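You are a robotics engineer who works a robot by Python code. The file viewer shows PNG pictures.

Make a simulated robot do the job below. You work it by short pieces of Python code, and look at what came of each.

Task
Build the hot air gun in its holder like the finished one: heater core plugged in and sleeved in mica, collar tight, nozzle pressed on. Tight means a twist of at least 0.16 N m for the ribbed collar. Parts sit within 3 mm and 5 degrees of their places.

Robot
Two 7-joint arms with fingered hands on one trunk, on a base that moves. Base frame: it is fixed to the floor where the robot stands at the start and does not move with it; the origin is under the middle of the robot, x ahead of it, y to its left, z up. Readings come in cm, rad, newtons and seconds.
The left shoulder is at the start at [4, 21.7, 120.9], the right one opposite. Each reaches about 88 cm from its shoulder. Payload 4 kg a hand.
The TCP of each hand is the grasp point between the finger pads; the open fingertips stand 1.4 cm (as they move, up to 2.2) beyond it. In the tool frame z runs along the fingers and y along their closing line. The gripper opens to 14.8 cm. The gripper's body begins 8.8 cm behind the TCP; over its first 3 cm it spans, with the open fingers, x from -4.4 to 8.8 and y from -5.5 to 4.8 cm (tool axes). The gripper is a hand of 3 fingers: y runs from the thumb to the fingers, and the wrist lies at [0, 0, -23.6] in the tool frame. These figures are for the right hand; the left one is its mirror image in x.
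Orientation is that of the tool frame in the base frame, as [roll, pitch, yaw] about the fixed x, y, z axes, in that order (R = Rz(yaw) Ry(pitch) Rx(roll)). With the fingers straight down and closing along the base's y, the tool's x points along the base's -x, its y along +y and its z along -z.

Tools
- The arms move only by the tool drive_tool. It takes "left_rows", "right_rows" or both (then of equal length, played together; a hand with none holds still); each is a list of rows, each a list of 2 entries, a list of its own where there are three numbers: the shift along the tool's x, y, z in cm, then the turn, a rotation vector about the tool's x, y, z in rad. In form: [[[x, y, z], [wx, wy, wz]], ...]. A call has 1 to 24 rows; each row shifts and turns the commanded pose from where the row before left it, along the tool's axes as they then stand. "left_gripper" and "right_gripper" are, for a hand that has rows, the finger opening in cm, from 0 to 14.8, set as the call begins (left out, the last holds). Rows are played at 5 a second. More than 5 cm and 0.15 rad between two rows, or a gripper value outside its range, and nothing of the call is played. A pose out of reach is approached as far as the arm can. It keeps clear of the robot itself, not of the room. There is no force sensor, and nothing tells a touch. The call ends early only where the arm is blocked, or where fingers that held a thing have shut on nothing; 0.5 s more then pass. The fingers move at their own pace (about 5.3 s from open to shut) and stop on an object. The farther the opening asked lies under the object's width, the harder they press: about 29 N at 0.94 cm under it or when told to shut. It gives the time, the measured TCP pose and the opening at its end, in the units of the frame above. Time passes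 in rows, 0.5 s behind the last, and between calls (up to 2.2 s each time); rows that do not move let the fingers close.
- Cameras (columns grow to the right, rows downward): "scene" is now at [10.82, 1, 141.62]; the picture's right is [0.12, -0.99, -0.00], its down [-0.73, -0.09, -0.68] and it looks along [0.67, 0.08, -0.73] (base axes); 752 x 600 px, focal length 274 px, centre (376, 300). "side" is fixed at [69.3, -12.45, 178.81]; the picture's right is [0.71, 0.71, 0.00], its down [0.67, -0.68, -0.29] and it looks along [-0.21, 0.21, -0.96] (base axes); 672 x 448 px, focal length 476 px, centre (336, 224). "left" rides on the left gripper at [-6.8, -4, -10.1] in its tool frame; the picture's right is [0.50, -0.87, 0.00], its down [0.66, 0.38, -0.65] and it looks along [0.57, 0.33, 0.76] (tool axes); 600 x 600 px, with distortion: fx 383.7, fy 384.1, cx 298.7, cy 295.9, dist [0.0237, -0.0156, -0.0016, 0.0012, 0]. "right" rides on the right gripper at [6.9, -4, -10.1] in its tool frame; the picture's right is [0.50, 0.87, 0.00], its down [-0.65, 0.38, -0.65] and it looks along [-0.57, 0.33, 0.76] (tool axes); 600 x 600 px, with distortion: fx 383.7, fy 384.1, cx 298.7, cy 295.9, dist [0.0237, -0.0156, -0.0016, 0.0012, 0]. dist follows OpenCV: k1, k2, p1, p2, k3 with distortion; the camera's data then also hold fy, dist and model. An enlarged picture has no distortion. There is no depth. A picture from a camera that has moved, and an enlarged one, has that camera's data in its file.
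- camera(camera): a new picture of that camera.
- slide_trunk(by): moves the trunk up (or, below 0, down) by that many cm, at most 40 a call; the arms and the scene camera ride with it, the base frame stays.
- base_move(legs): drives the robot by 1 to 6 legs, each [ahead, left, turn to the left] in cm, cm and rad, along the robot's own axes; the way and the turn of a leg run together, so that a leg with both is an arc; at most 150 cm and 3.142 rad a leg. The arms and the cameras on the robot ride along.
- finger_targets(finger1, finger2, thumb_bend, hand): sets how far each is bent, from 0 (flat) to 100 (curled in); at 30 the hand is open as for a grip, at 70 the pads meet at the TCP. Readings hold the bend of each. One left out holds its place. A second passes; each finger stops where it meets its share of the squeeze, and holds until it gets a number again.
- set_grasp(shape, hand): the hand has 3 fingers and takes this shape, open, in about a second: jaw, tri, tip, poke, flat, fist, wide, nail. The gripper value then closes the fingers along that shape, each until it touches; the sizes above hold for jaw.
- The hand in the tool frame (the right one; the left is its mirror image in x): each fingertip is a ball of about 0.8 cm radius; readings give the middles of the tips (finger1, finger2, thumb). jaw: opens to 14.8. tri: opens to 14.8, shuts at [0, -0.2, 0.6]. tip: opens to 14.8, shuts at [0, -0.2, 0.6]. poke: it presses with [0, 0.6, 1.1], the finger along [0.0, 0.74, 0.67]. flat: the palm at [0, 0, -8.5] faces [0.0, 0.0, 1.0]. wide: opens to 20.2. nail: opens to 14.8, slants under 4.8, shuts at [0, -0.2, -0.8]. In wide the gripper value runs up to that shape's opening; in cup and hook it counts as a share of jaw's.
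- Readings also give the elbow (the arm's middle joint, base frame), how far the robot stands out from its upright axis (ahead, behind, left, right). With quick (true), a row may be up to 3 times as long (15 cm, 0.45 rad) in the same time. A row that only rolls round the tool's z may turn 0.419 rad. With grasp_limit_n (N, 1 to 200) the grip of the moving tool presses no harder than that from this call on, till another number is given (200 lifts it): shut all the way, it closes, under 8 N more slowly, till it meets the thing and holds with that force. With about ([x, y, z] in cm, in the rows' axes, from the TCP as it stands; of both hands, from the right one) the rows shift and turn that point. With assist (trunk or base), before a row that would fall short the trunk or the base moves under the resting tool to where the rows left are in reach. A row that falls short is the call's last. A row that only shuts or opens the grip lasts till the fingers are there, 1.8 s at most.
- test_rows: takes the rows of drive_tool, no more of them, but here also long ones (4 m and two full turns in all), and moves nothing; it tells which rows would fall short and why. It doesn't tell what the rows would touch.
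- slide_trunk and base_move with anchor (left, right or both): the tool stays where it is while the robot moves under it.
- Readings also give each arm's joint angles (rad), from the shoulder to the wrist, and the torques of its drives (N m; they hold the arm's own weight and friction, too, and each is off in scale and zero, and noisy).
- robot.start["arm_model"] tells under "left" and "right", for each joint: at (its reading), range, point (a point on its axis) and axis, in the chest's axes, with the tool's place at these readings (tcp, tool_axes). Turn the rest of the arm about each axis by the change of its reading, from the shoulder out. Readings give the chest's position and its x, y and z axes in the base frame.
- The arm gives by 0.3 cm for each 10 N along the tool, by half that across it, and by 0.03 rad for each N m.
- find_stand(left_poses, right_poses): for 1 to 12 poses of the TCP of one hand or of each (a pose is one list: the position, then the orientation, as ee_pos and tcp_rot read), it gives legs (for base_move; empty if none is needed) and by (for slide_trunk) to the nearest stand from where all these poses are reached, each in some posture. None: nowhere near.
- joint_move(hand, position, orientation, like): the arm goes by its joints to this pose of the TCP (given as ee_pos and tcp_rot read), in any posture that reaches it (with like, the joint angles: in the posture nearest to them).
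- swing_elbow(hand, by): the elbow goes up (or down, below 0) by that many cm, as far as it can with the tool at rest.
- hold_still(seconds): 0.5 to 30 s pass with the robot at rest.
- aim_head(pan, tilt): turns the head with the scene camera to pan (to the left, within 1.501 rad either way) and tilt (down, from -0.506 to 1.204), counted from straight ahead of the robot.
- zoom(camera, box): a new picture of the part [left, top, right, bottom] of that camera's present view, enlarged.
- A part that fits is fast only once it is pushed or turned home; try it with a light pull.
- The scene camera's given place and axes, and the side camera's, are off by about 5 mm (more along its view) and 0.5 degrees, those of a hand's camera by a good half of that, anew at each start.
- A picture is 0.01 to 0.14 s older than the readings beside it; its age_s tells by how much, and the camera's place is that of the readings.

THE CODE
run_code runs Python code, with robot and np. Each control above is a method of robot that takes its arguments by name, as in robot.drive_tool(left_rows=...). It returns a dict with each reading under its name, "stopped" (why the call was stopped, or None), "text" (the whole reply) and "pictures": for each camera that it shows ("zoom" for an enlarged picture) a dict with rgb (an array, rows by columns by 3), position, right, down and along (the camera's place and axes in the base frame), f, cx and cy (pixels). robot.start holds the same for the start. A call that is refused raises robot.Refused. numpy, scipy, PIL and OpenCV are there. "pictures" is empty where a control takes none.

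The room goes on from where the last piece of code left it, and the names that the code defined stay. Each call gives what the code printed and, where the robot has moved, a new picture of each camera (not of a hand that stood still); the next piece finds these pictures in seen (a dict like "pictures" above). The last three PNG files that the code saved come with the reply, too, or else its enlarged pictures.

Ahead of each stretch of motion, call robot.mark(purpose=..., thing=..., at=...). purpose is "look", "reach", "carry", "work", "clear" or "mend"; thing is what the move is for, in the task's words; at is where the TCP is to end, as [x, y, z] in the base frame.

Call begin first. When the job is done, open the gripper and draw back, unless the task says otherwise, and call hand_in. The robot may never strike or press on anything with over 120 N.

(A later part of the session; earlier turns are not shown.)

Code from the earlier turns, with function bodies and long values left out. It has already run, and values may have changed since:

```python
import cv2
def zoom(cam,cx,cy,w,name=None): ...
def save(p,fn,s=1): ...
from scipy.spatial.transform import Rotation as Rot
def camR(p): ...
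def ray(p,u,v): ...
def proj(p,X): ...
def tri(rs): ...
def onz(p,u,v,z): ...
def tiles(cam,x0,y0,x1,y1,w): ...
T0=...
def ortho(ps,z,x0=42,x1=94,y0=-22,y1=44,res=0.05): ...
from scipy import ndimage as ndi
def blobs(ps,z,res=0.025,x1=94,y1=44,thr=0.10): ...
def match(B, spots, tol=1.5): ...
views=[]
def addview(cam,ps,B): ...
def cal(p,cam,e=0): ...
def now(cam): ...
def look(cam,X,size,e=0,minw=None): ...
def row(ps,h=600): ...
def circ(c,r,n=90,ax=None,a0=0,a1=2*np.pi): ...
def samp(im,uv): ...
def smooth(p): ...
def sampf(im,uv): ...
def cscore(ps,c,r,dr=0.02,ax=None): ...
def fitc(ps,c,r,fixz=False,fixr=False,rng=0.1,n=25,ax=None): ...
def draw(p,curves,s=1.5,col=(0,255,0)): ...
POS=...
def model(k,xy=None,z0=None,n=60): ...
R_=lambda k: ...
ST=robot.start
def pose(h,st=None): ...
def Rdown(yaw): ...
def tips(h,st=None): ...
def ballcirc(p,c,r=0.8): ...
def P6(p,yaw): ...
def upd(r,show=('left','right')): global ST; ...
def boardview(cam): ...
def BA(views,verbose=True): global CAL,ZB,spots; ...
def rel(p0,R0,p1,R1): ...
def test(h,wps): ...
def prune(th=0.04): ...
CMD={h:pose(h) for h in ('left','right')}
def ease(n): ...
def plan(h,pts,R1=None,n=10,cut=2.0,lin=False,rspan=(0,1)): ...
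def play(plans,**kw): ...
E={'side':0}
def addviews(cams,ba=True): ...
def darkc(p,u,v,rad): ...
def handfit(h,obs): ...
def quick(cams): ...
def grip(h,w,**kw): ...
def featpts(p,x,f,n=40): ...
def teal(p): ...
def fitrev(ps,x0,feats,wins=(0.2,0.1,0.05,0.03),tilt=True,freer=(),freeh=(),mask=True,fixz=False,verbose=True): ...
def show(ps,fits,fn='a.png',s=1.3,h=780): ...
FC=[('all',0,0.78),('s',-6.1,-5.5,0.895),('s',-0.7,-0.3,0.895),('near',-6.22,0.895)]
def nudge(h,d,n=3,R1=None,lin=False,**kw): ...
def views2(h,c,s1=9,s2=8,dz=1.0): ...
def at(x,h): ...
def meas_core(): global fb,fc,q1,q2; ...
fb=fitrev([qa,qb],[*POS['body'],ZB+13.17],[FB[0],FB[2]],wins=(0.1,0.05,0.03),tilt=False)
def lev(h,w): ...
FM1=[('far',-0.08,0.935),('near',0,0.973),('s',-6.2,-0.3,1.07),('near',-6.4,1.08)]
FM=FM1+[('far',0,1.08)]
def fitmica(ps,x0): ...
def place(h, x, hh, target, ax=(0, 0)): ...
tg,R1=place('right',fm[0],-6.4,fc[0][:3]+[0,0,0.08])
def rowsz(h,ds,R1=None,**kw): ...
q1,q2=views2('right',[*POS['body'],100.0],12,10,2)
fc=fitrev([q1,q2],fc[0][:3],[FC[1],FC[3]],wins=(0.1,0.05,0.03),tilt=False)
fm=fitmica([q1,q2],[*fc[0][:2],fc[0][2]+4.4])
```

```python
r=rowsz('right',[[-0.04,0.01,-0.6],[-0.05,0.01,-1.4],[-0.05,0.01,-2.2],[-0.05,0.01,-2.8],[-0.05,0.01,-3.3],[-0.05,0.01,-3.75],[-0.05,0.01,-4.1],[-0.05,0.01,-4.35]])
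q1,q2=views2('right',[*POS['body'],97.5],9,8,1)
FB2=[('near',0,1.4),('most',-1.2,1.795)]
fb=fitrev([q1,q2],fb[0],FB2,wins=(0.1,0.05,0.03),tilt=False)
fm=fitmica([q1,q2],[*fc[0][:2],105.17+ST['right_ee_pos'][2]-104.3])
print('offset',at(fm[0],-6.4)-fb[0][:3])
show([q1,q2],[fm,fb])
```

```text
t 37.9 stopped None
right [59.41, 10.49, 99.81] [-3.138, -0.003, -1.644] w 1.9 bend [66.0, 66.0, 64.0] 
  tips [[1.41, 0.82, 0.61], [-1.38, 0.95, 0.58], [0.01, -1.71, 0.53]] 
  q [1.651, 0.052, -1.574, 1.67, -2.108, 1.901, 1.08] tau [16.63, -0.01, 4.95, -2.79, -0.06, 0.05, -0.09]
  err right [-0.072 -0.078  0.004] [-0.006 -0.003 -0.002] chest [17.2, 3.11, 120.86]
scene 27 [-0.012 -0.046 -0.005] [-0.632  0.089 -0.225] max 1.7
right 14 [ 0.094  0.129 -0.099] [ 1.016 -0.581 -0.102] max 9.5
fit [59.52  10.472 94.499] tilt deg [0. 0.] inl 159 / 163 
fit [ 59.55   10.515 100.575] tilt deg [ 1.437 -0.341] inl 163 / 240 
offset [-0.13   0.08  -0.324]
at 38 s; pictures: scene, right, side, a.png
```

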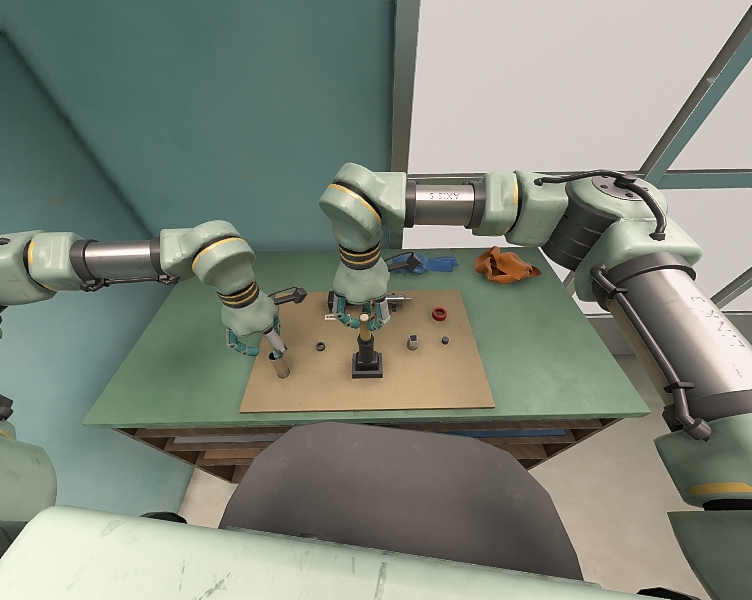

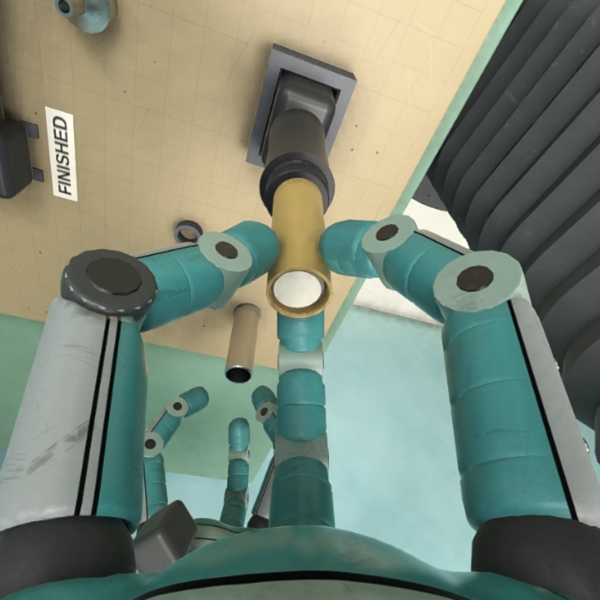

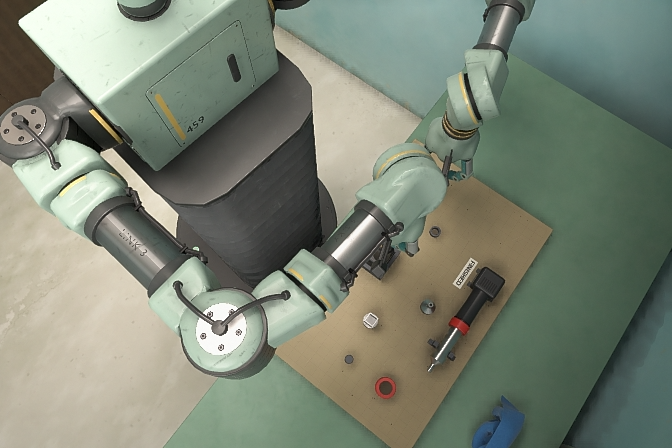

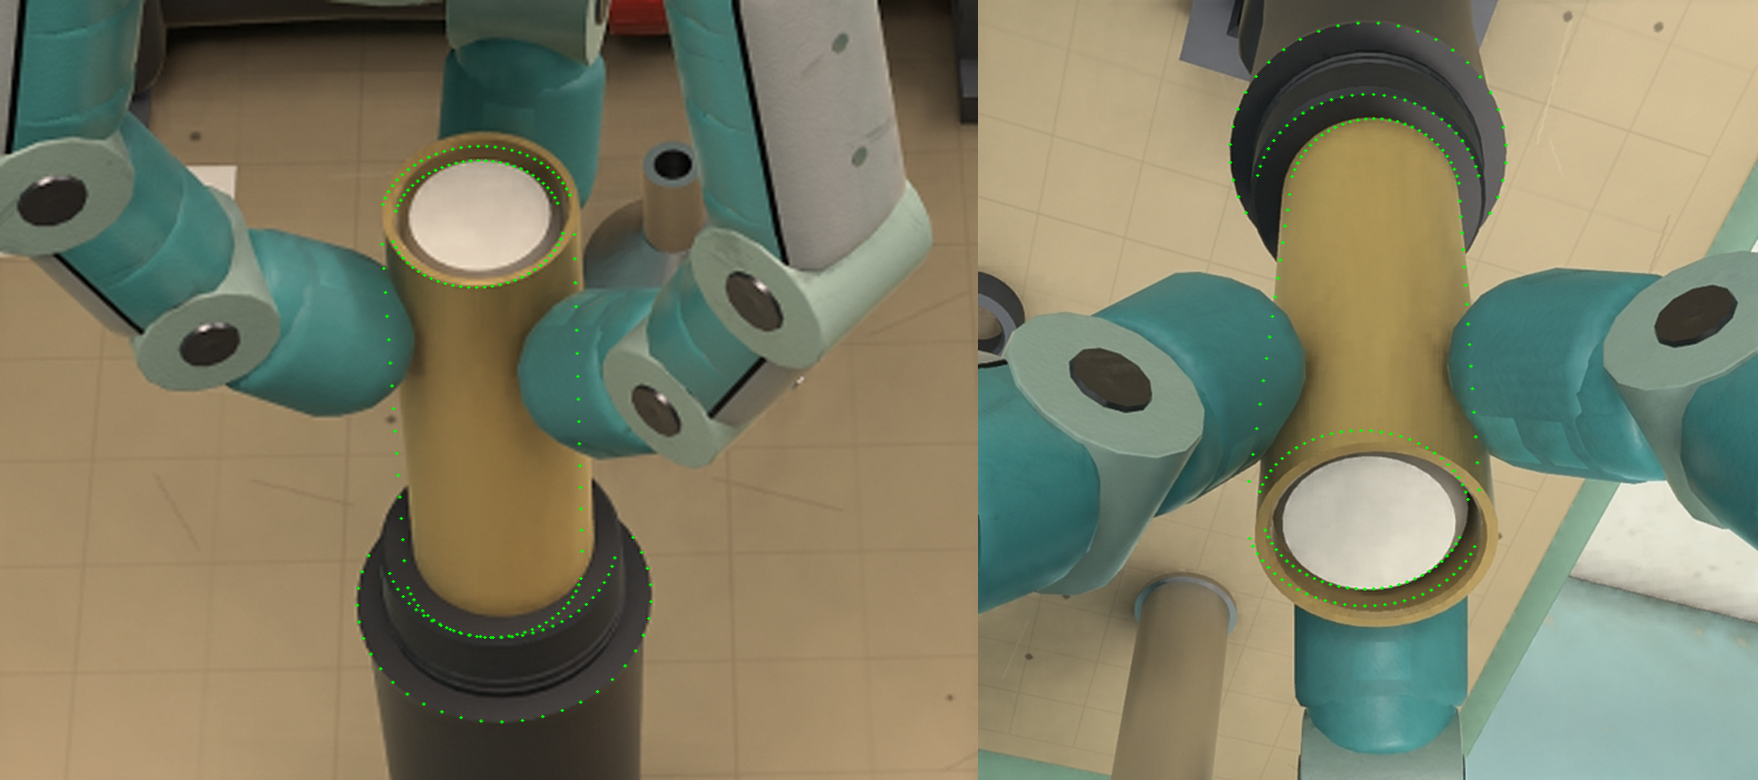

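```python
def vpose(v):
    c=CAL[v['cam']]+v['e']; return v['o']+v['R']@c[:3],v['R']@Rot.from_rotvec(c[3:]).as_matrix()
def vat(cam,t): return [v for v in views if v['cam']==cam and v.get('t')==t][-1]
GC={}
o,R=vpose(vat('left',16.7)); GC['left']=R.T@(np.array([POS['body'][0],POS['body'][1]+0.007,99.5-0.4])-o)
o,R=vpose(vat('right',34.1)); GC['right']=R.T@(np.array([59.632,10.492,106.23-0.4])-o)
print(GC)
def gcen(h):
    o,R=vpose([v for v in views if v['cam']==h][-1]); return o+R@GC[h]
qa,qb=views2('left',[*POS['tube'],86],11,9,0)
FT=[('all',0,1.12),('s',-7.5,-0.3,1.25),('near',-7.9,1.43)]
ft=fitrev([qa,qb],[*POS['tube'],ZB+7.95],FT,wins=(0.07,0.04,0.02),freer=(0,1,2),freeh=(2,),mask=False)
show([qa,qb],[ft],'b.png')
dl=ft[0][:3]-gcen('left'); print('left shift',dl)
assert np.hypot(*dl[:2])<0.4
robot.mark(purpose='clear',thing='mica sleeve',at=list(map(float,CMD['right'][0])))
r=grip('right',3.2,grasp_limit_n=15)
tr=np.array([POS['collar'][0]+0.15,POS['collar'][1]+0.05,85.5]); tl=CMD['left'][0]+dl; tl[2]=88.1
c0=CMD['right'][0]
robot.mark(purpose='reach',thing='steel tube and ribbed collar',at=list(map(float,tr)))
r=play({'right':plan('right',[[c0[0],c0[1],104.5],[c0[0]+6,c0[1]-6,104.5],[tr[0],tr[1],93],tr],Rdown(3.85),n=24,cut=3),
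        'left':[CMD['left']]*16+plan('left',[tl],lev('left',[0.003,0,0]),n=8)},right_gripper=5.4,left_gripper=3.3)
addviews(['scene','left','right'])
qa,qb=look('scene',[*POS['tube'],86],11,E['scene']),look('left',[*POS['tube'],86.5],8,E['left'])
save(row([qa,qb],780),'a.png')
print('left off',gcen('left')[:2]-POS['tube'],'right off',gcen('right')[:2]-POS['collar'])
```

```text
{'left': array([ 0.09 , -0.751, 13.552]), 'right': array([-0.02 , -0.919, 13.51 ])}
scene 27 [-0.013 -0.043 -0.006] [-0.58   0.1   -0.237] max 1.6
left 7 [ 0.002 -0.065 -0.027] [ 0.467 -0.513 -1.032] max 0.8
fit [55.829 30.168 89.303] tilt deg [0.017 0.079] inl 214 / 234 [['all', 0.0, 1.122], ['s', -7.5, -0.3, 1.255], ['near', -7.828, 1.428]]
left shift [ 0.015 -0.189 -3.409]
t 39.1 stopped None
right [59.36, 10.4, 99.89] [-3.14, -0.003, -1.644] w 3.12 bend [62.0, 62.0, 62.0] 
  tips [[1.98, 1.25, 0.64], [-1.98, 1.18, 0.59], [0.0, -2.43, 0.63]] 
  q [1.649, 0.052, -1.576, 1.67, -2.108, 1.899, 1.08] tau [17.14, 0.02, 5.35, -3.42, -0.1, 0.01, -0.15]
  err right [-0.122 -0.168  0.084] [-0.006 -0.001 -0.002] chest [17.2, 3.11, 120.86]
t 44.4 stopped None
right [78.01, -7.32, 85.67] [3.139, 0.005, 0.703] w 5.3 bend [55.0, 55.0, 56.0] 
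  tips [[3.0, 1.74, 0.56], [-3.01, 1.75, 0.58], [0.06, -3.53, 0.57]] 
  q [1.527, 0.223, -1.927, 1.035, -1.843, 1.468, -1.904] tau [20.38, -0.71, 3.76, -3.53, -0.15, -0.06, -0.16]
left [55.93, 30.1, 88.14] [-3.139, 0.001, 2.59] w 3.26 bend [61.0, 61.0, 61.0] 
  tips [[-2.15, 1.2, 0.58], [2.19, 1.12, 0.57], [0.05, -2.46, 0.64]] 
  q [1.497, 1.007, -1.799, 2.166, -2.251, 1.613, -1.419] tau [12.41, -0.06, 5.99, 0.4, -0.22, 0.07, -0.09]
  err right [ 0.084 -0.156  0.17 ] [-0.005  0.002 -0.005] chest [17.23, 3.14, 120.84]
  err left [-0.052 -0.003  0.04 ] [-0.006  0.001 -0.002] chest [17.23, 3.14, 120.84]
prune right [37] [0.057]
zb 81.32415655573895 0.17611620393228342 spot sd [0.036 0.039] rms 0.6111140211757207 5.6957997495889 shift [ 0.001  0.001 -0.   ]
scene [0.079 0.431 0.329] [-0.17  -0.387  0.421]
side [-0.076 -0.47   0.187] [0.248 0.164 0.02 ]
right [-0.015 -0.033 -0.373] [-0.079  0.148  0.215]
left [-0.101 -0.119 -0.363] [ 0.071 -0.24  -0.192]
left 7 [-0.031 -0.062 -0.024] [ 0.406 -0.393 -0.915]
scene 27 [-0.005 -0.031  0.006] [-0.435  0.108 -0.127]
left 4 [ 0.111 -0.01  -0.038] [0.179 0.662 0.145]
right 4 [-0.035 -0.01  -0.134] [-0.468 -0.695  1.358]
{'body': array([59.536, 10.474]), 'core': array([63.872, 23.118]), 'mica': array([69.126, -8.412]), 'tube': array([55.897, 30.173]), 'collar': array([77.781, -7.253]), 'nozzle': array([73.327, 10.099])}
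left off [ 0.01 -0.03] right off [ 0.151 -0.025]
at 44 s; pictures: scene, right, left, side, b.png, a.png
```

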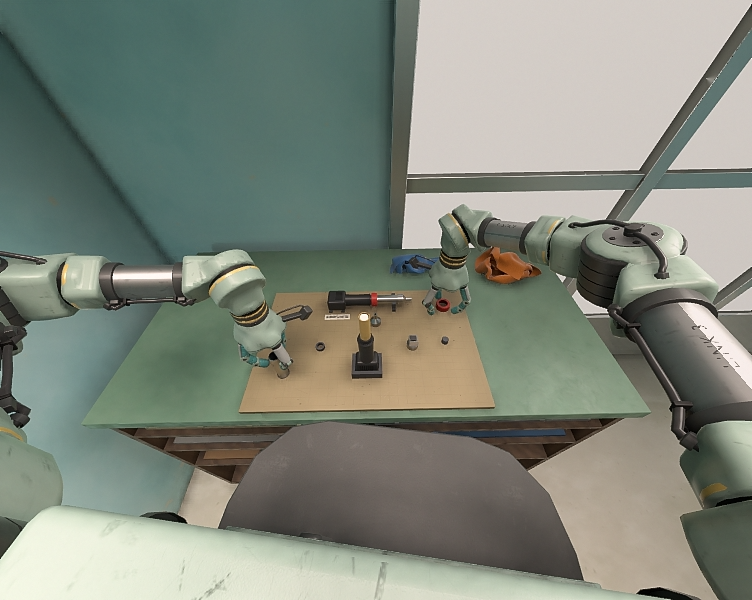

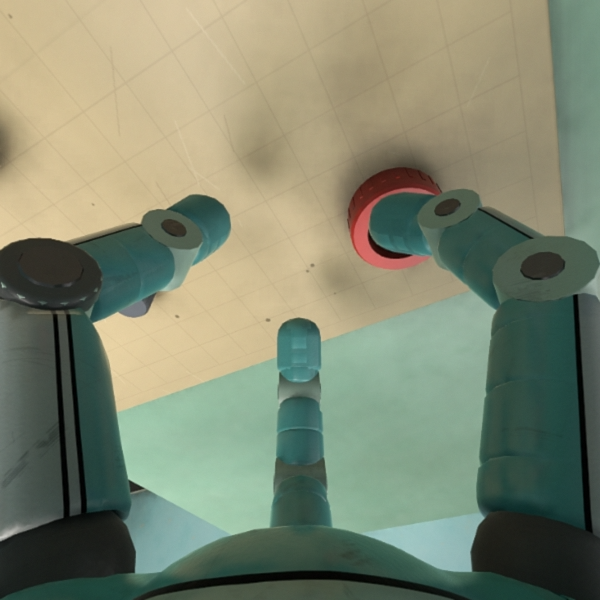

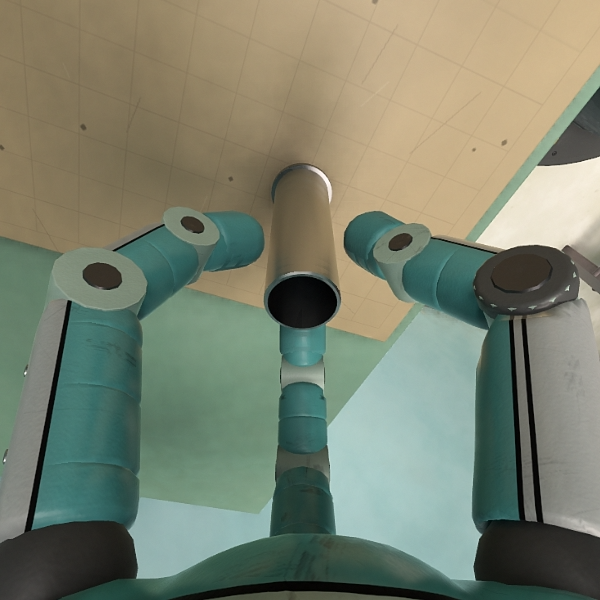

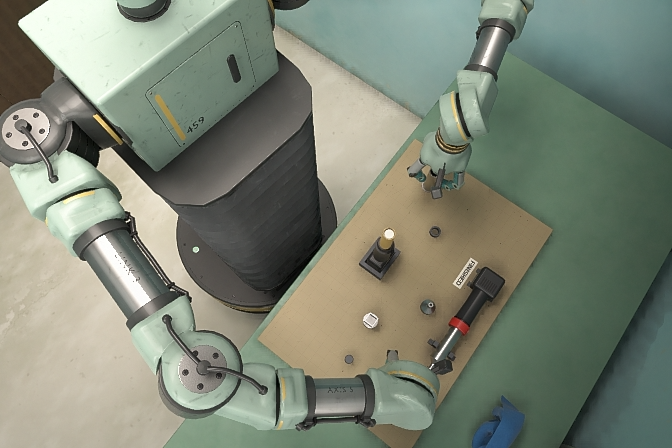

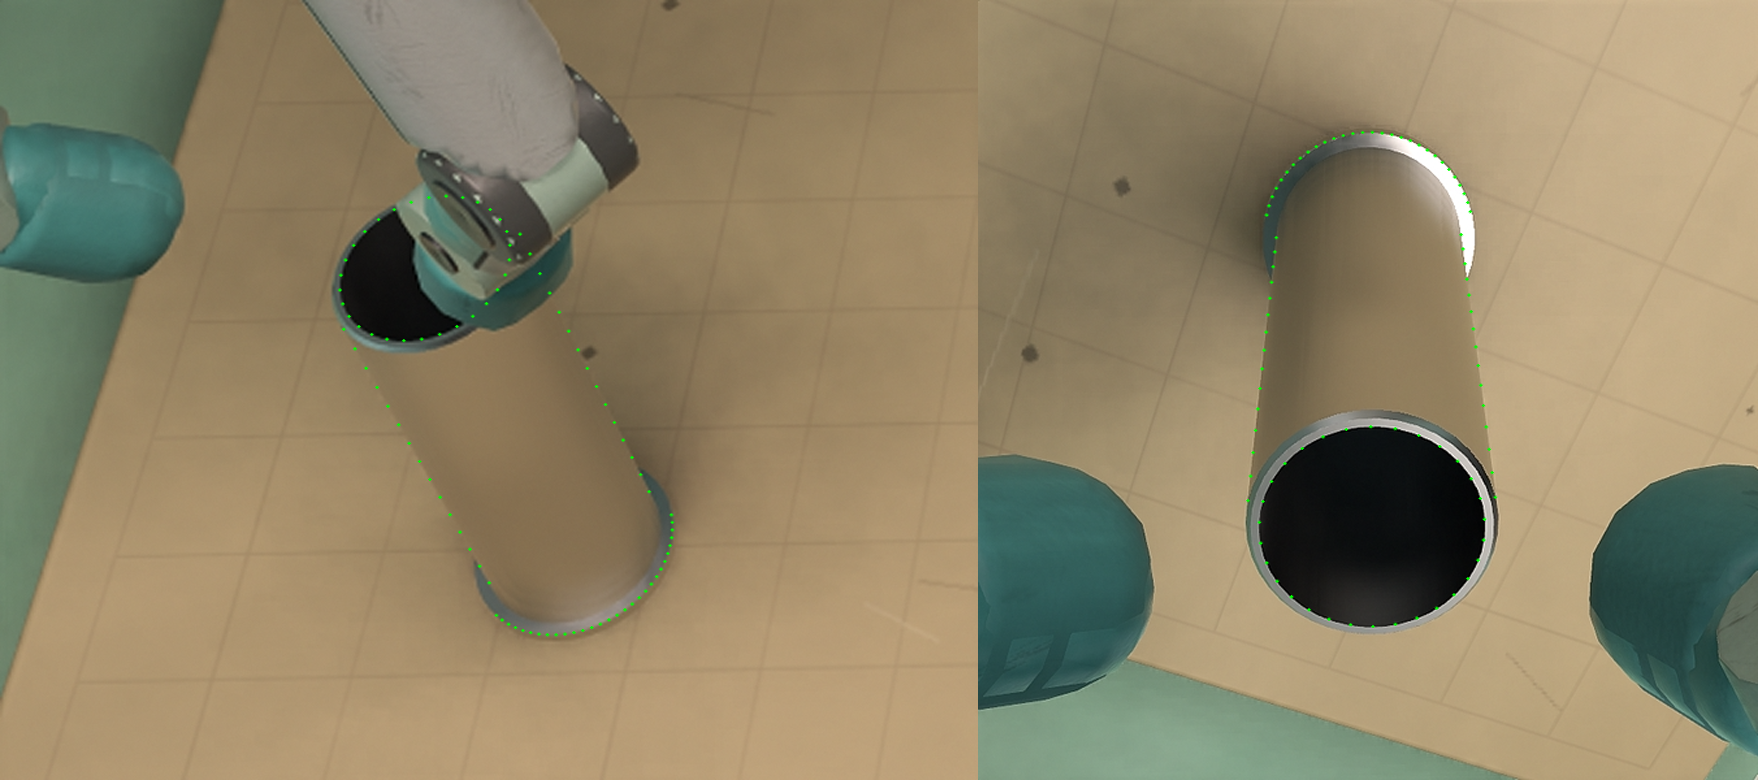

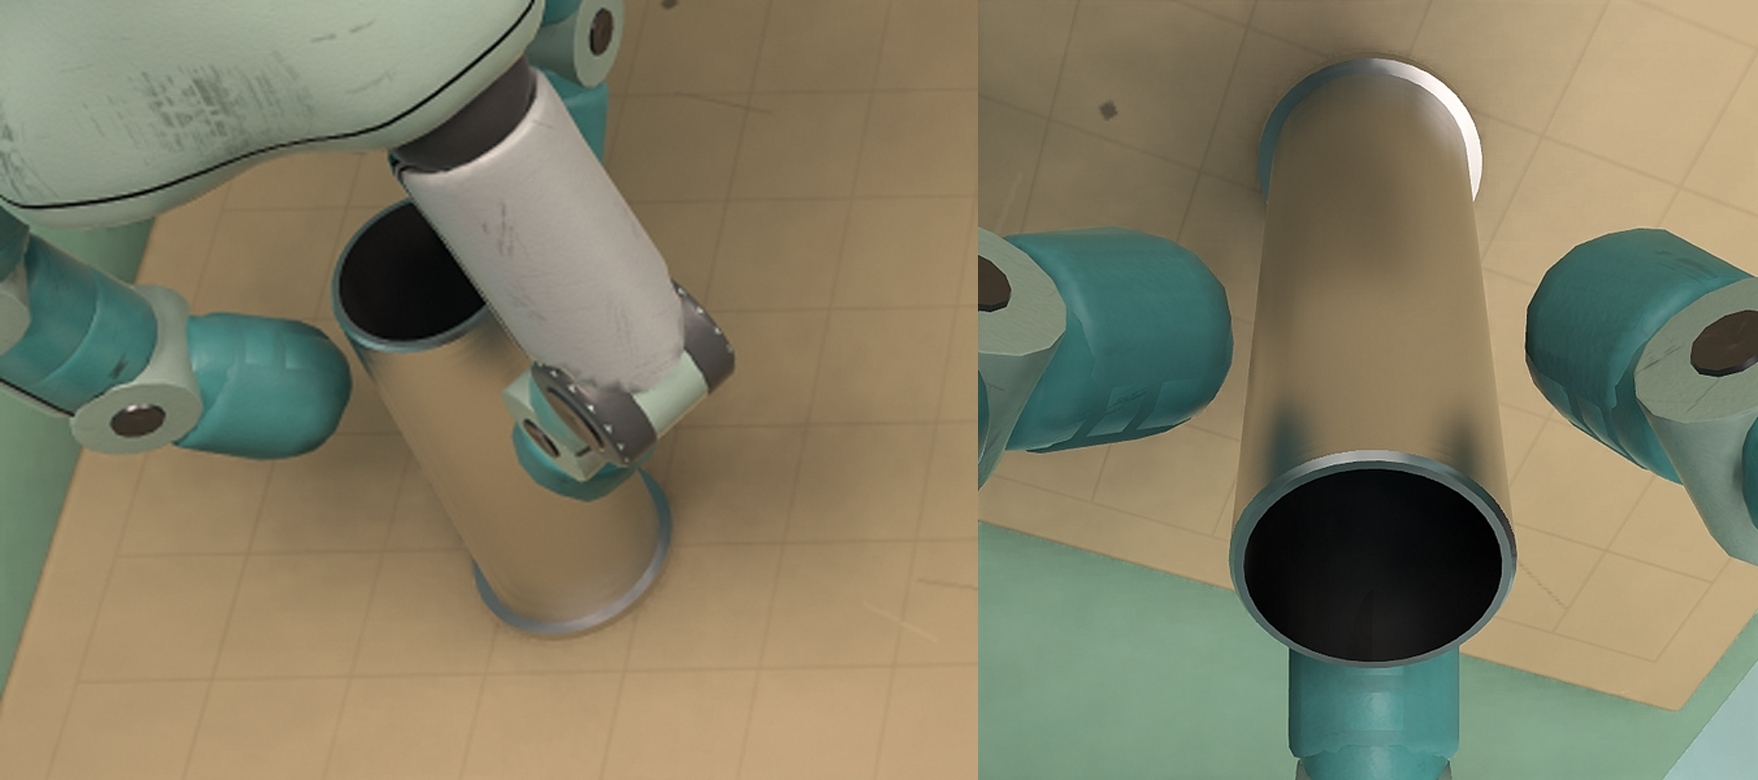

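```python
print(r['text'])
qr=cal(now('right'),'right',E['right']); c=onz(qr,400,225,ZB+1.6); print(c)
q1=look('scene',c,14,E['scene']); q2=look('right',c,9,E['right'])
save(row([q1,q2],780),'a.png')
Ts=[cal(p,'scene',E['scene']) for p in tiles('scene',235,280,500,415,120)]
save(ortho(Ts,ZB),'b.png')
Tsd=[cal(p,'side') for p in tiles('side',255,135,555,448,112)]
save(np.hstack([ortho([cal(p,'side') for p in T0['side']],ZB,res=0.07),ortho(Tsd,ZB,res=0.07)]),'c.png')
```

```text
clock: 44.4
left_ee_pos: [55.93, 30.1, 88.14]
left_tcp_rot: [-3.139, 0.001, 2.59]
left_gripper_width: 3.26
left_shape: jaw
left_bend: [61.0, 61.0, 61.0]
left_fingertips: [[-2.15, 1.2, 0.58], [2.19, 1.12, 0.57], [0.05, -2.46, 0.64]]
left_joint angles: [1.497, 1.007, -1.799, 2.166, -2.251, 1.613, -1.419]
left_joint torques: [12.41, -0.06, 5.99, 0.4, -0.22, 0.07, -0.09]
left_elbow: [42.48, 54.0, 118.53]
right_ee_pos: [78.01, -7.32, 85.67]
right_tcp_rot: [3.139, 0.005, 0.703]
right_gripper_width: 5.3
right_shape: jaw
right_bend: [55.0, 55.0, 56.0]
right_fingertips: [[3.0, 1.74, 0.56], [-3.01, 1.75, 0.58], [0.06, -3.53, 0.57]]
right_joint angles: [1.527, 0.223, -1.927, 1.035, -1.843, 1.468, -1.904]
right_joint torques: [20.38, -0.71, 3.76, -3.53, -0.15, -0.06, -0.16]
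right_elbow: [56.63, -23.97, 118.59]
left joints allow a turn about the tool's z of: [1.745, -4.887]
right joints allow a turn about the tool's z of: [5.236, -1.047]
trunk travel left (down, up): [-38.0, 12.6]
robot x, y, heading: [16.53, 2.89, -0.002]
stands out: [68.5, 27.6, 58.0, 34.8]
chest position: [17.23, 3.14, 120.84]
chest axes: [[1.0, 0.0001, -0.0049], [-0.0001, 1.0, -0.0011], [0.0049, 0.0011, 1.0]]
head pan, tilt: [0.117, 0.82]
[81.816 -8.264 82.924]
at 44 s; pictures: a.png, b.png, c.png
```

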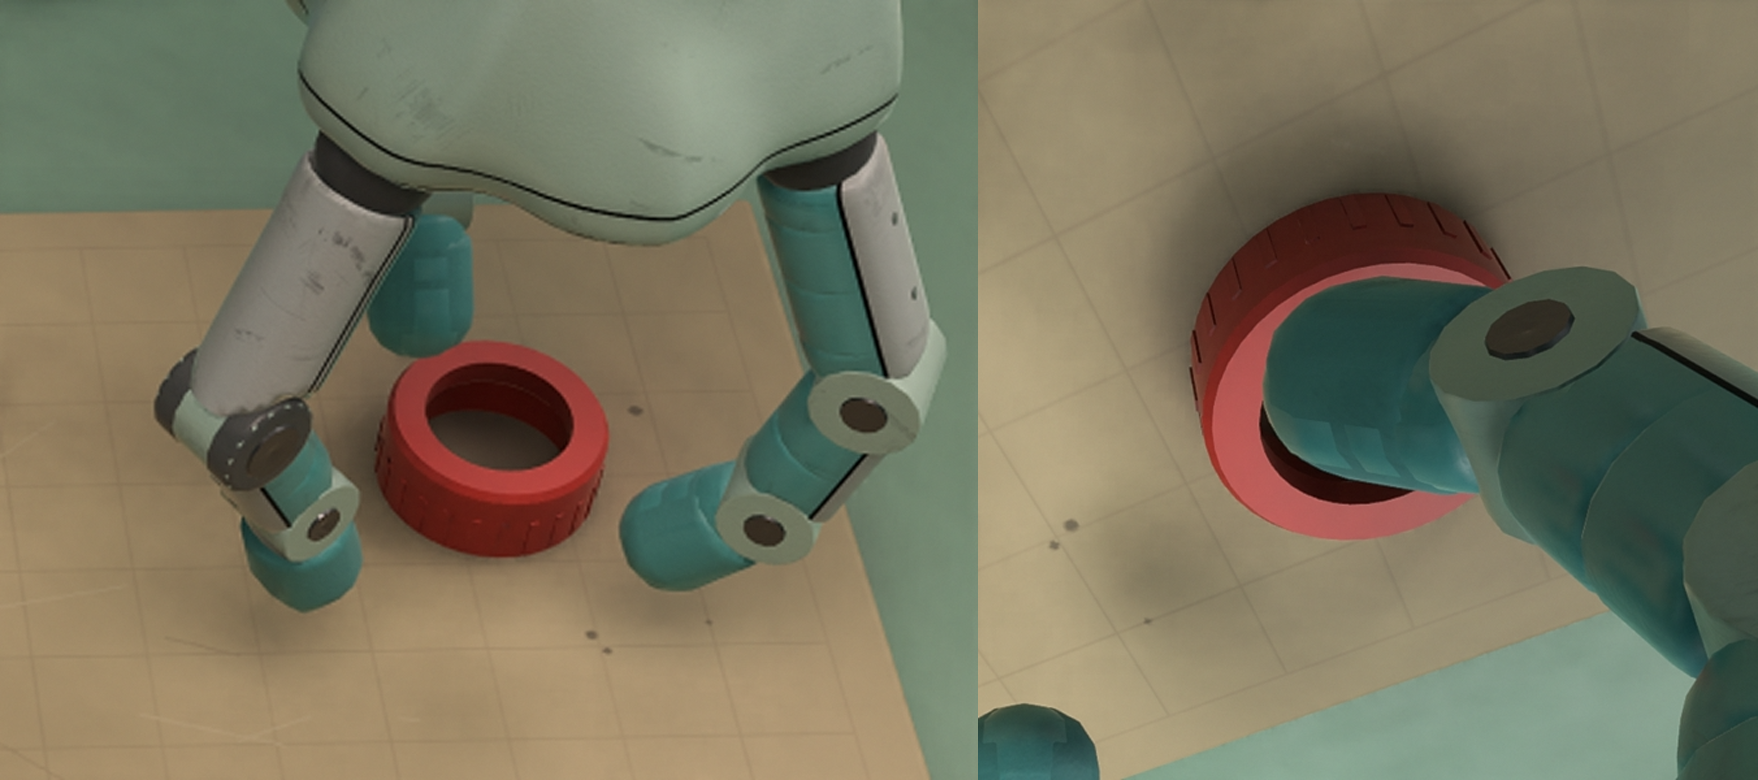

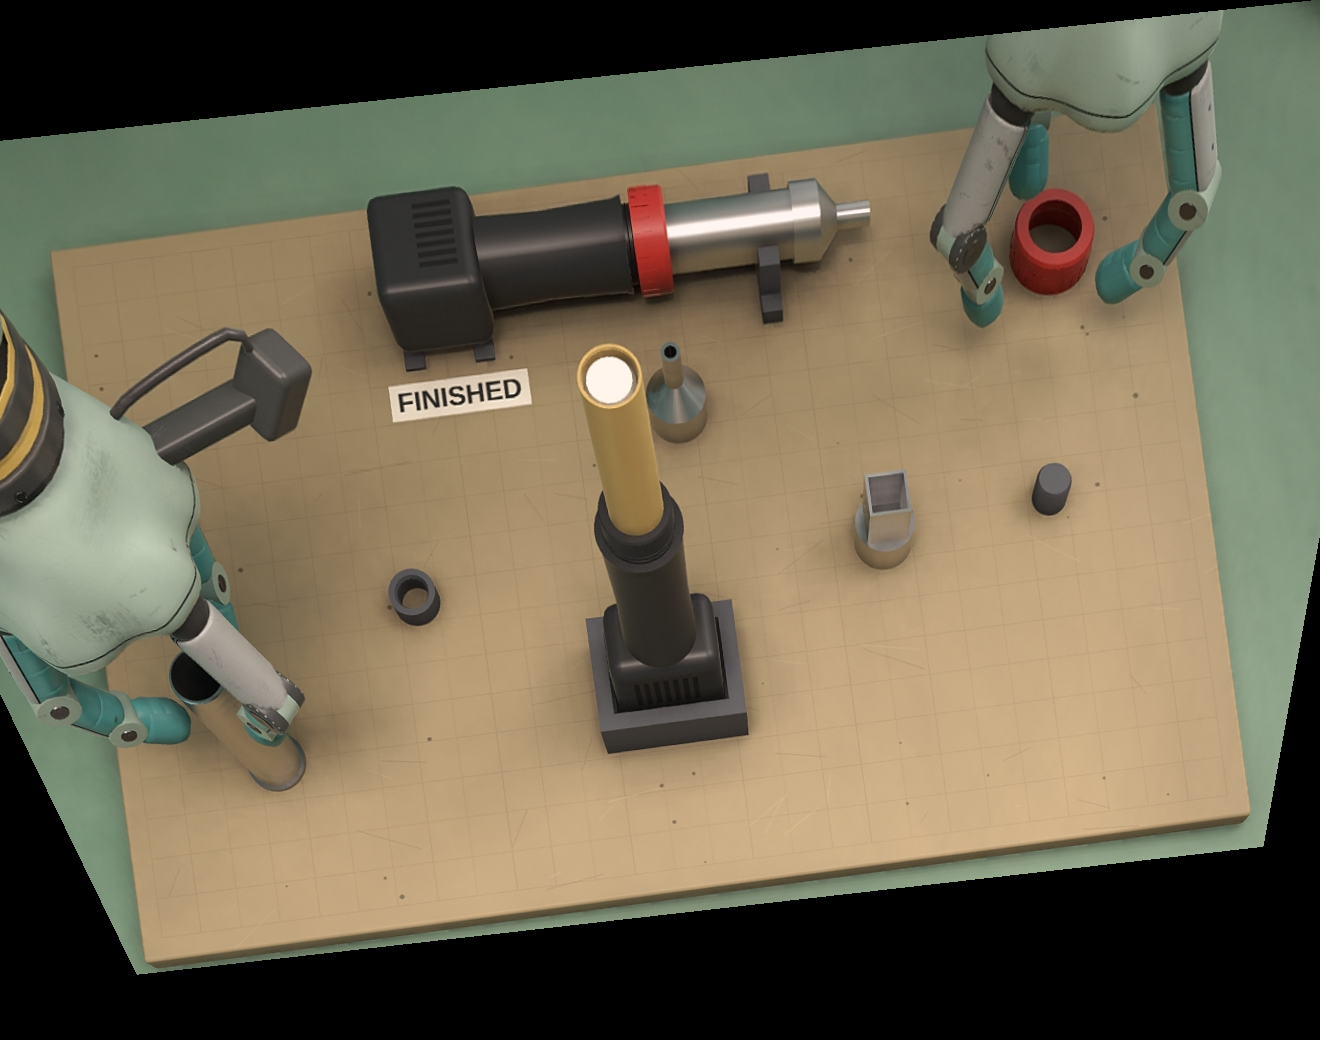

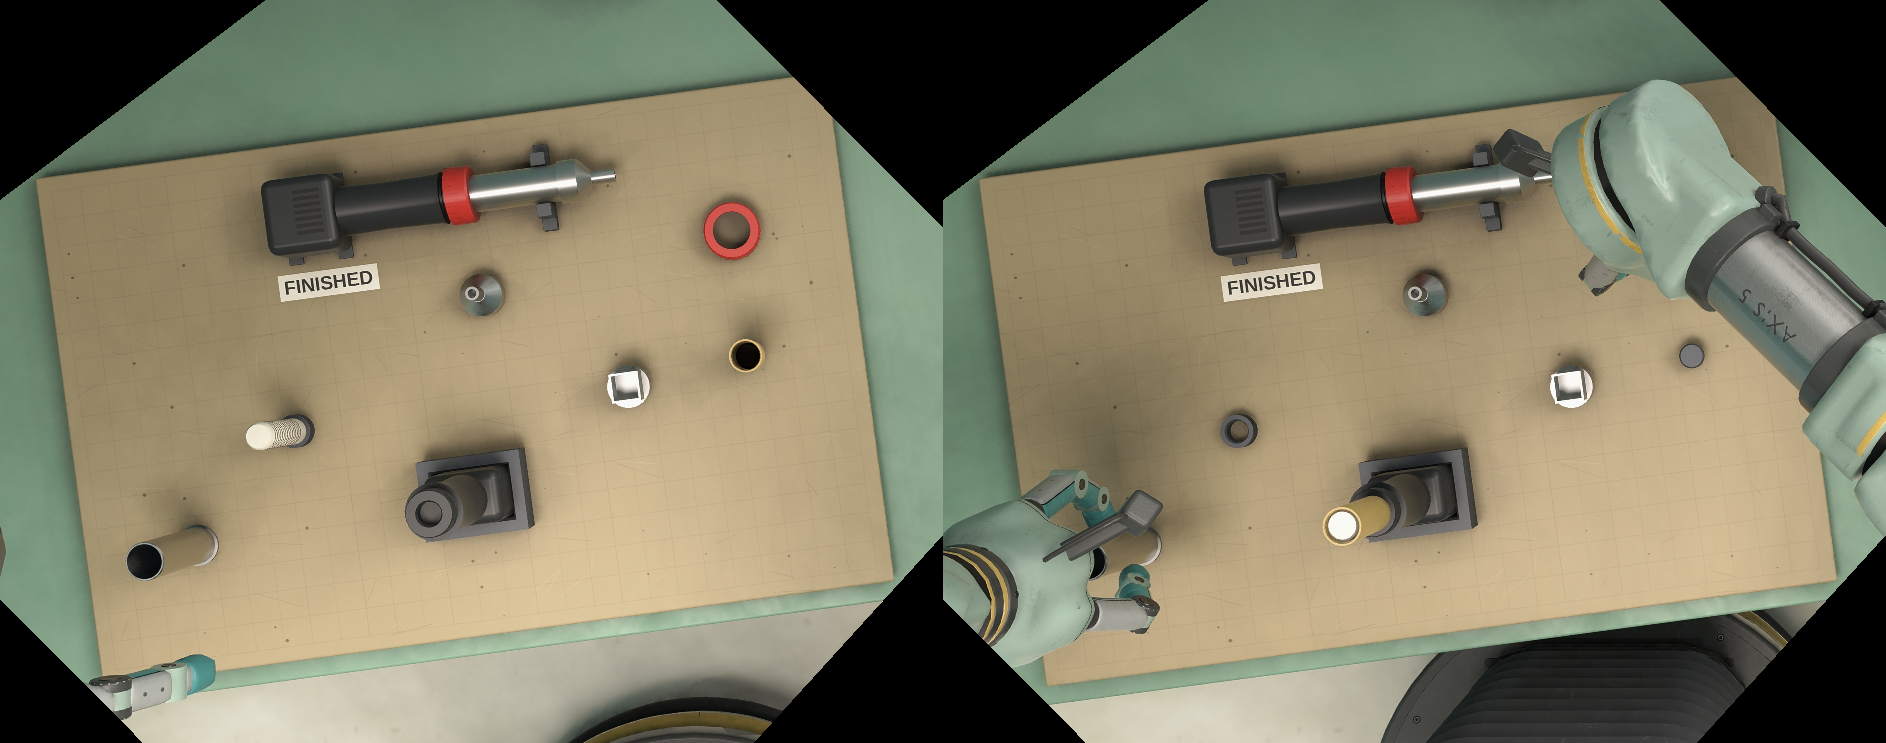

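```python
FK=[('all',0,1.295),('most',0,1.83),('near',-1.6,1.95)]
fk=fitrev([q1,q2],[81.3,-8.4,ZB+1.6],FK,wins=(0.4,0.2,0.1,0.05,0.03),tilt=False)
POS['collar']=fk[0][:2].copy(); show([q1,q2],[fk],'b.png')
qa=look('scene',[*POS['body'],97.3],9,E['scene']); qb=look('side',[*POS['body'],97.3],7)
fb=fitrev([qa,qb],[*POS['body'],ZB+13.18],FB2,wins=(0.1,0.05,0.03),tilt=False)
FM2=[('far',0,1.08),('s',-6.2,-0.3,1.07),('near',-6.4,1.08)]
fm=fitrev([qa,qb],fb[0][:3]+[0,0,6.4],FM2,wins=(0.08,0.05,0.03,0.02))
print('mica gap',at(fm[0],-6.4)-fb[0][:3]); show([qa,qb],[fb,fm],'c.png')
test('right',[([*POS['collar'],85.5],3.85),([*POS['collar'],82.7],3.85)])
robot.mark(purpose='reach',thing='steel tube',at=list(map(float,CMD['left'][0])))
r=grip('left',0.0,grasp_limit_n=7)
q1,q2=views2('left',[*POS['tube'],86],11,8,0.5)
FT=[('all',0,1.122),('s',-7.5,-0.3,1.255),('near',-7.85,1.43)]
ft=fitrev([q1,q2],[*POS['tube'],ZB+8.05],FT,wins=(0.15,0.07,0.04,0.02),mask=False)
show([q1,q2],[ft],'a.png')
```

```text
fit [81.369 -8.448 82.745] tilt deg [-0.  0.] inl 129 / 151 
fit [59.576 10.456 94.507] tilt deg [0. 0.] inl 152 / 157 
fit [ 59.542  10.423 100.916] tilt deg [-0.065  0.089] inl 214 / 244 
mica gap [-0.027 -0.043  0.009]
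every row is in reach
right fingertips at the last pose, as now bent (base frame): [[84.7, -7.8, 82.1], [80.1, -11.6, 82.1], [79.0, -5.7, 82.1]]
t 46.4 stopped None
left [55.97, 30.01, 88.25] [-3.139, 0.001, 2.59] w 2.15 bend [65.0, 65.0, 64.0] 
  tips [[-1.67, 0.91, 0.49], [1.53, 0.93, 0.69], [-0.01, -1.87, 0.59]] 
  q [1.497, 1.005, -1.799, 2.166, -2.253, 1.613, -1.417] tau [13.61, 0.38, 6.33, 0.53, -0.08, 0.16, -0.16]
  err left [-0.012 -0.093  0.15 ] [-0.006  0.001 -0.002] chest [17.22, 3.14, 120.84]
scene 26 [ 0.001 -0.023 -0.003] [-0.351  0.008 -0.148] max 1.7
left 4 [ 0.106 -0.043  0.073] [0.128 0.606 1.184] max 1.3
fit [55.868 30.109 89.399] tilt deg [-0.566  0.249] inl 136 / 166
at 46 s; pictures: scene, left, side, b.png, a.png
```

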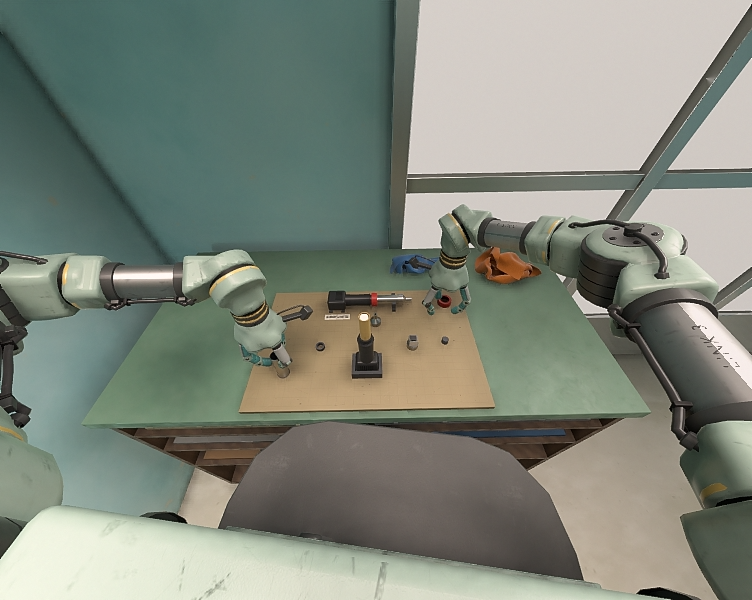

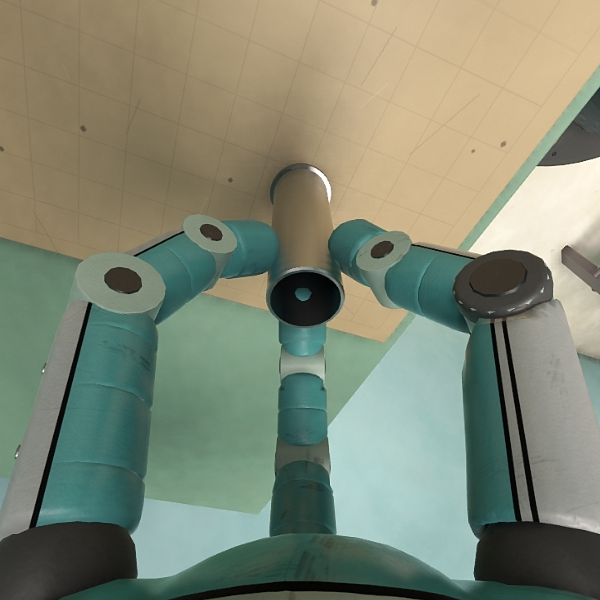

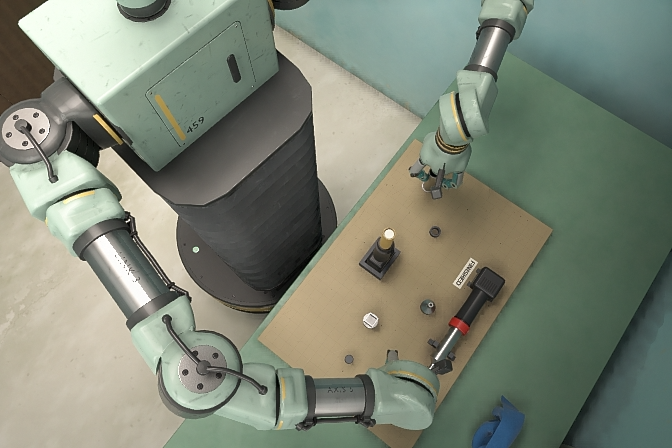

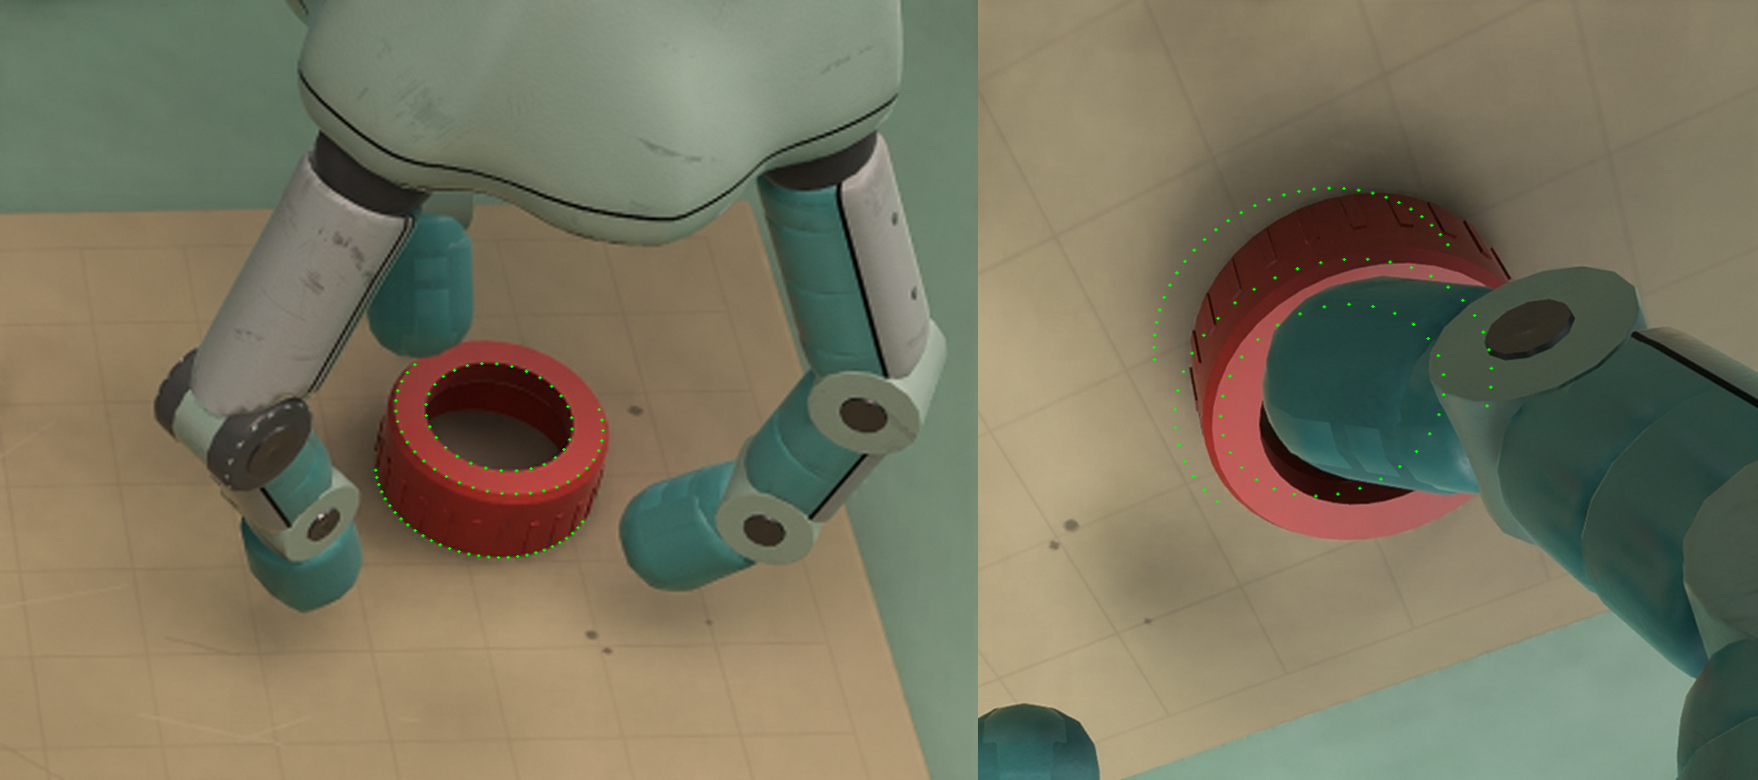

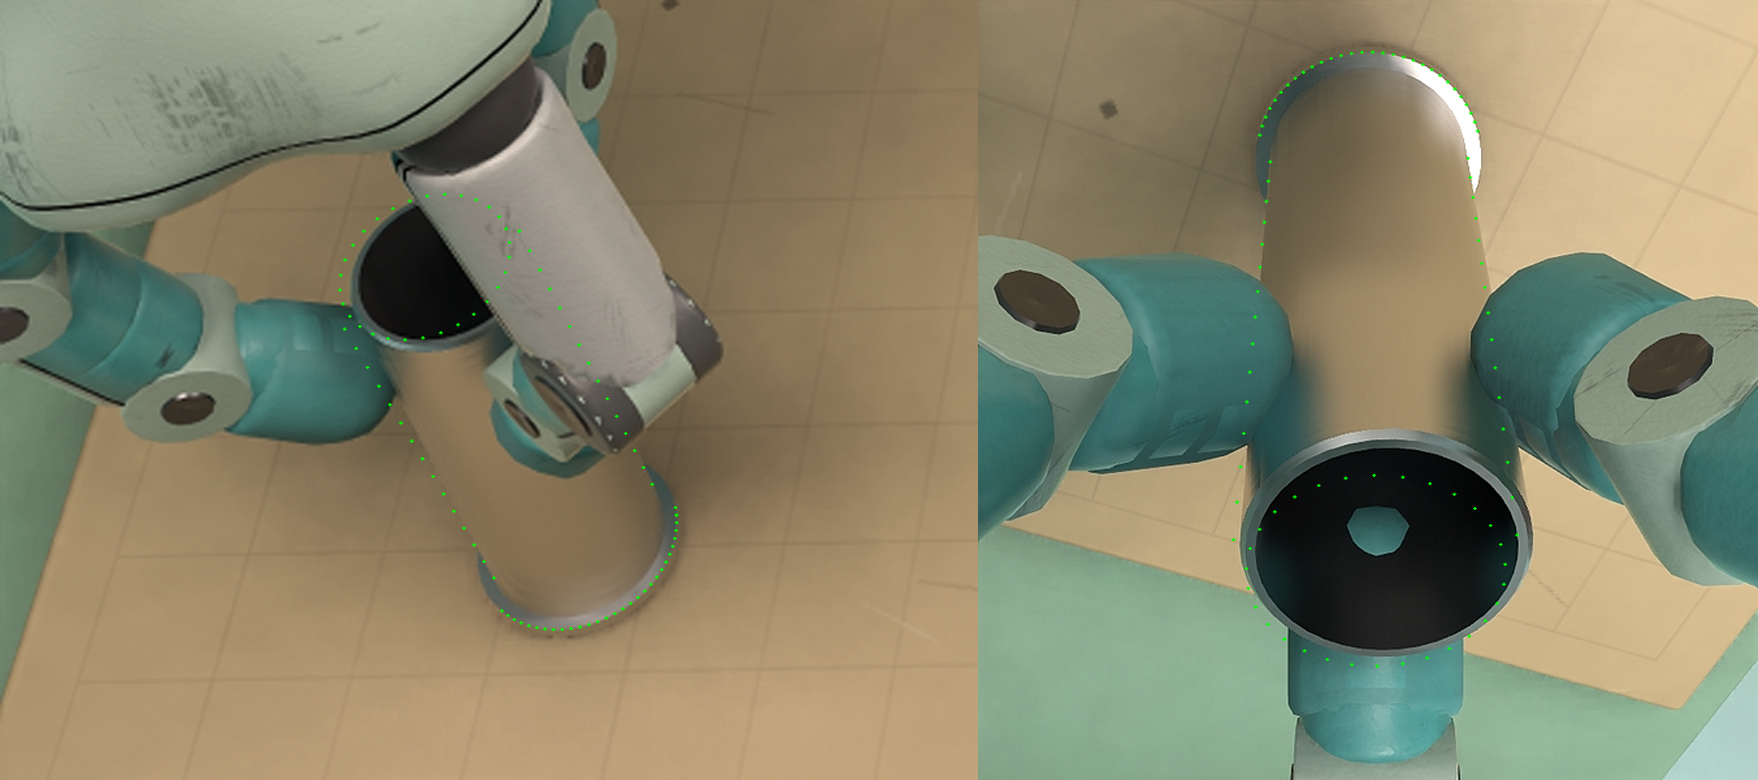

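```python
def darkfit(ps,x0,r,th=45):
    rs=[]
    for p in ps:
        g=cv2.GaussianBlur(p['rgb'].astype(np.float32).mean(-1),(0,0),1); lab,n=ndi.label(g<th)
        uv=proj(p,circ(x0[:3],r*0.6,20)).round().astype(int); ids=lab[uv[:,1],uv[:,0]]; i=np.bincount(ids[ids>0]).argmax()
        m=ndi.binary_fill_holes(lab==i); c=ndi.center_of_mass(m); rs.append(ray(p,c[1],c[0]))
    return tri(rs)
ft=fitrev([q1,q2],[55.87,29.9,89.4,0,-0.028],FT,wins=(0.15,0.07,0.04,0.02),mask=False)
tg,R1=place('left',ft[0],-8.0,fm[0][:3]+[0,0,0.9]); c0=CMD['left'][0]; print(tg)
assert np.degrees(np.hypot(*ft[0][3:]))<3
robot.mark(purpose='carry',thing='steel tube',at=list(map(float,tg)))
r=play({'left':plan('left',[[c0[0],c0[1],96],[c0[0]+1,c0[1]-6,tg[2]+1.5],tg+[0,0,1.5],tg],R1,n=18,cut=6)})
q1,q2=views2('left',[*POS['body'],102.5],13,10,2)
fm=fitrev([q1,q2],fm[0],[('near',0,1.08)]+FM2[1:],wins=(0.07,0.05,0.03))
x0=darkfit([q1,q2],fm[0][:3]+[0,0,8.9],1.12); print(x0)
ft=fitrev([q1,q2],x0[0],FT,wins=(0.2,0.15,0.07,0.04,0.02),mask=False)
print('offset',at(ft[0],-8.0)-fm[0][:3])
show([q1,q2],[fm,ft])
```

```text
fit [55.901 29.849 89.392] tilt deg [-0.329 -1.797] inl 204 / 219 
[ 59.615  10.641 108.523]
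t 51.3 stopped None
left [59.57, 10.69, 108.75] [-3.118, 0.016, 2.587] w 2.25 bend [65.0, 65.0, 63.0] 
  tips [[-1.52, 0.93, 0.56], [1.53, 0.93, 0.69], [-0.02, -1.77, 0.49]] 
  q [1.85, 0.471, -1.55, 1.932, -1.918, 1.939, -1.283] tau [16.09, -0.21, 6.44, -1.7, -0.17, 0.11, -0.24]
  err left [-0.045  0.049  0.227] [-0.    -0.007 -0.005] chest [17.26, 2.95, 120.83]
scene 31 [ 0.009  0.032 -0.001] [ 0.365 -0.117  0.123] max 2.8
left 12 [ 0.019  0.055 -0.087] [-0.297 -0.254  0.777] max 1.1
fit [ 59.538  10.408 100.881] tilt deg [ 0.027 -0.116] inl 157 / 212 
(array([ 59.057,  10.237, 110.23 ]), [0.216, 0.216])
fit [ 59.089  10.384 110.204] tilt deg [-0.953  1.045] inl 108 / 154 
offset [-0.317 -0.169  1.323]
at 51 s; pictures: scene, left, side, a.png
```

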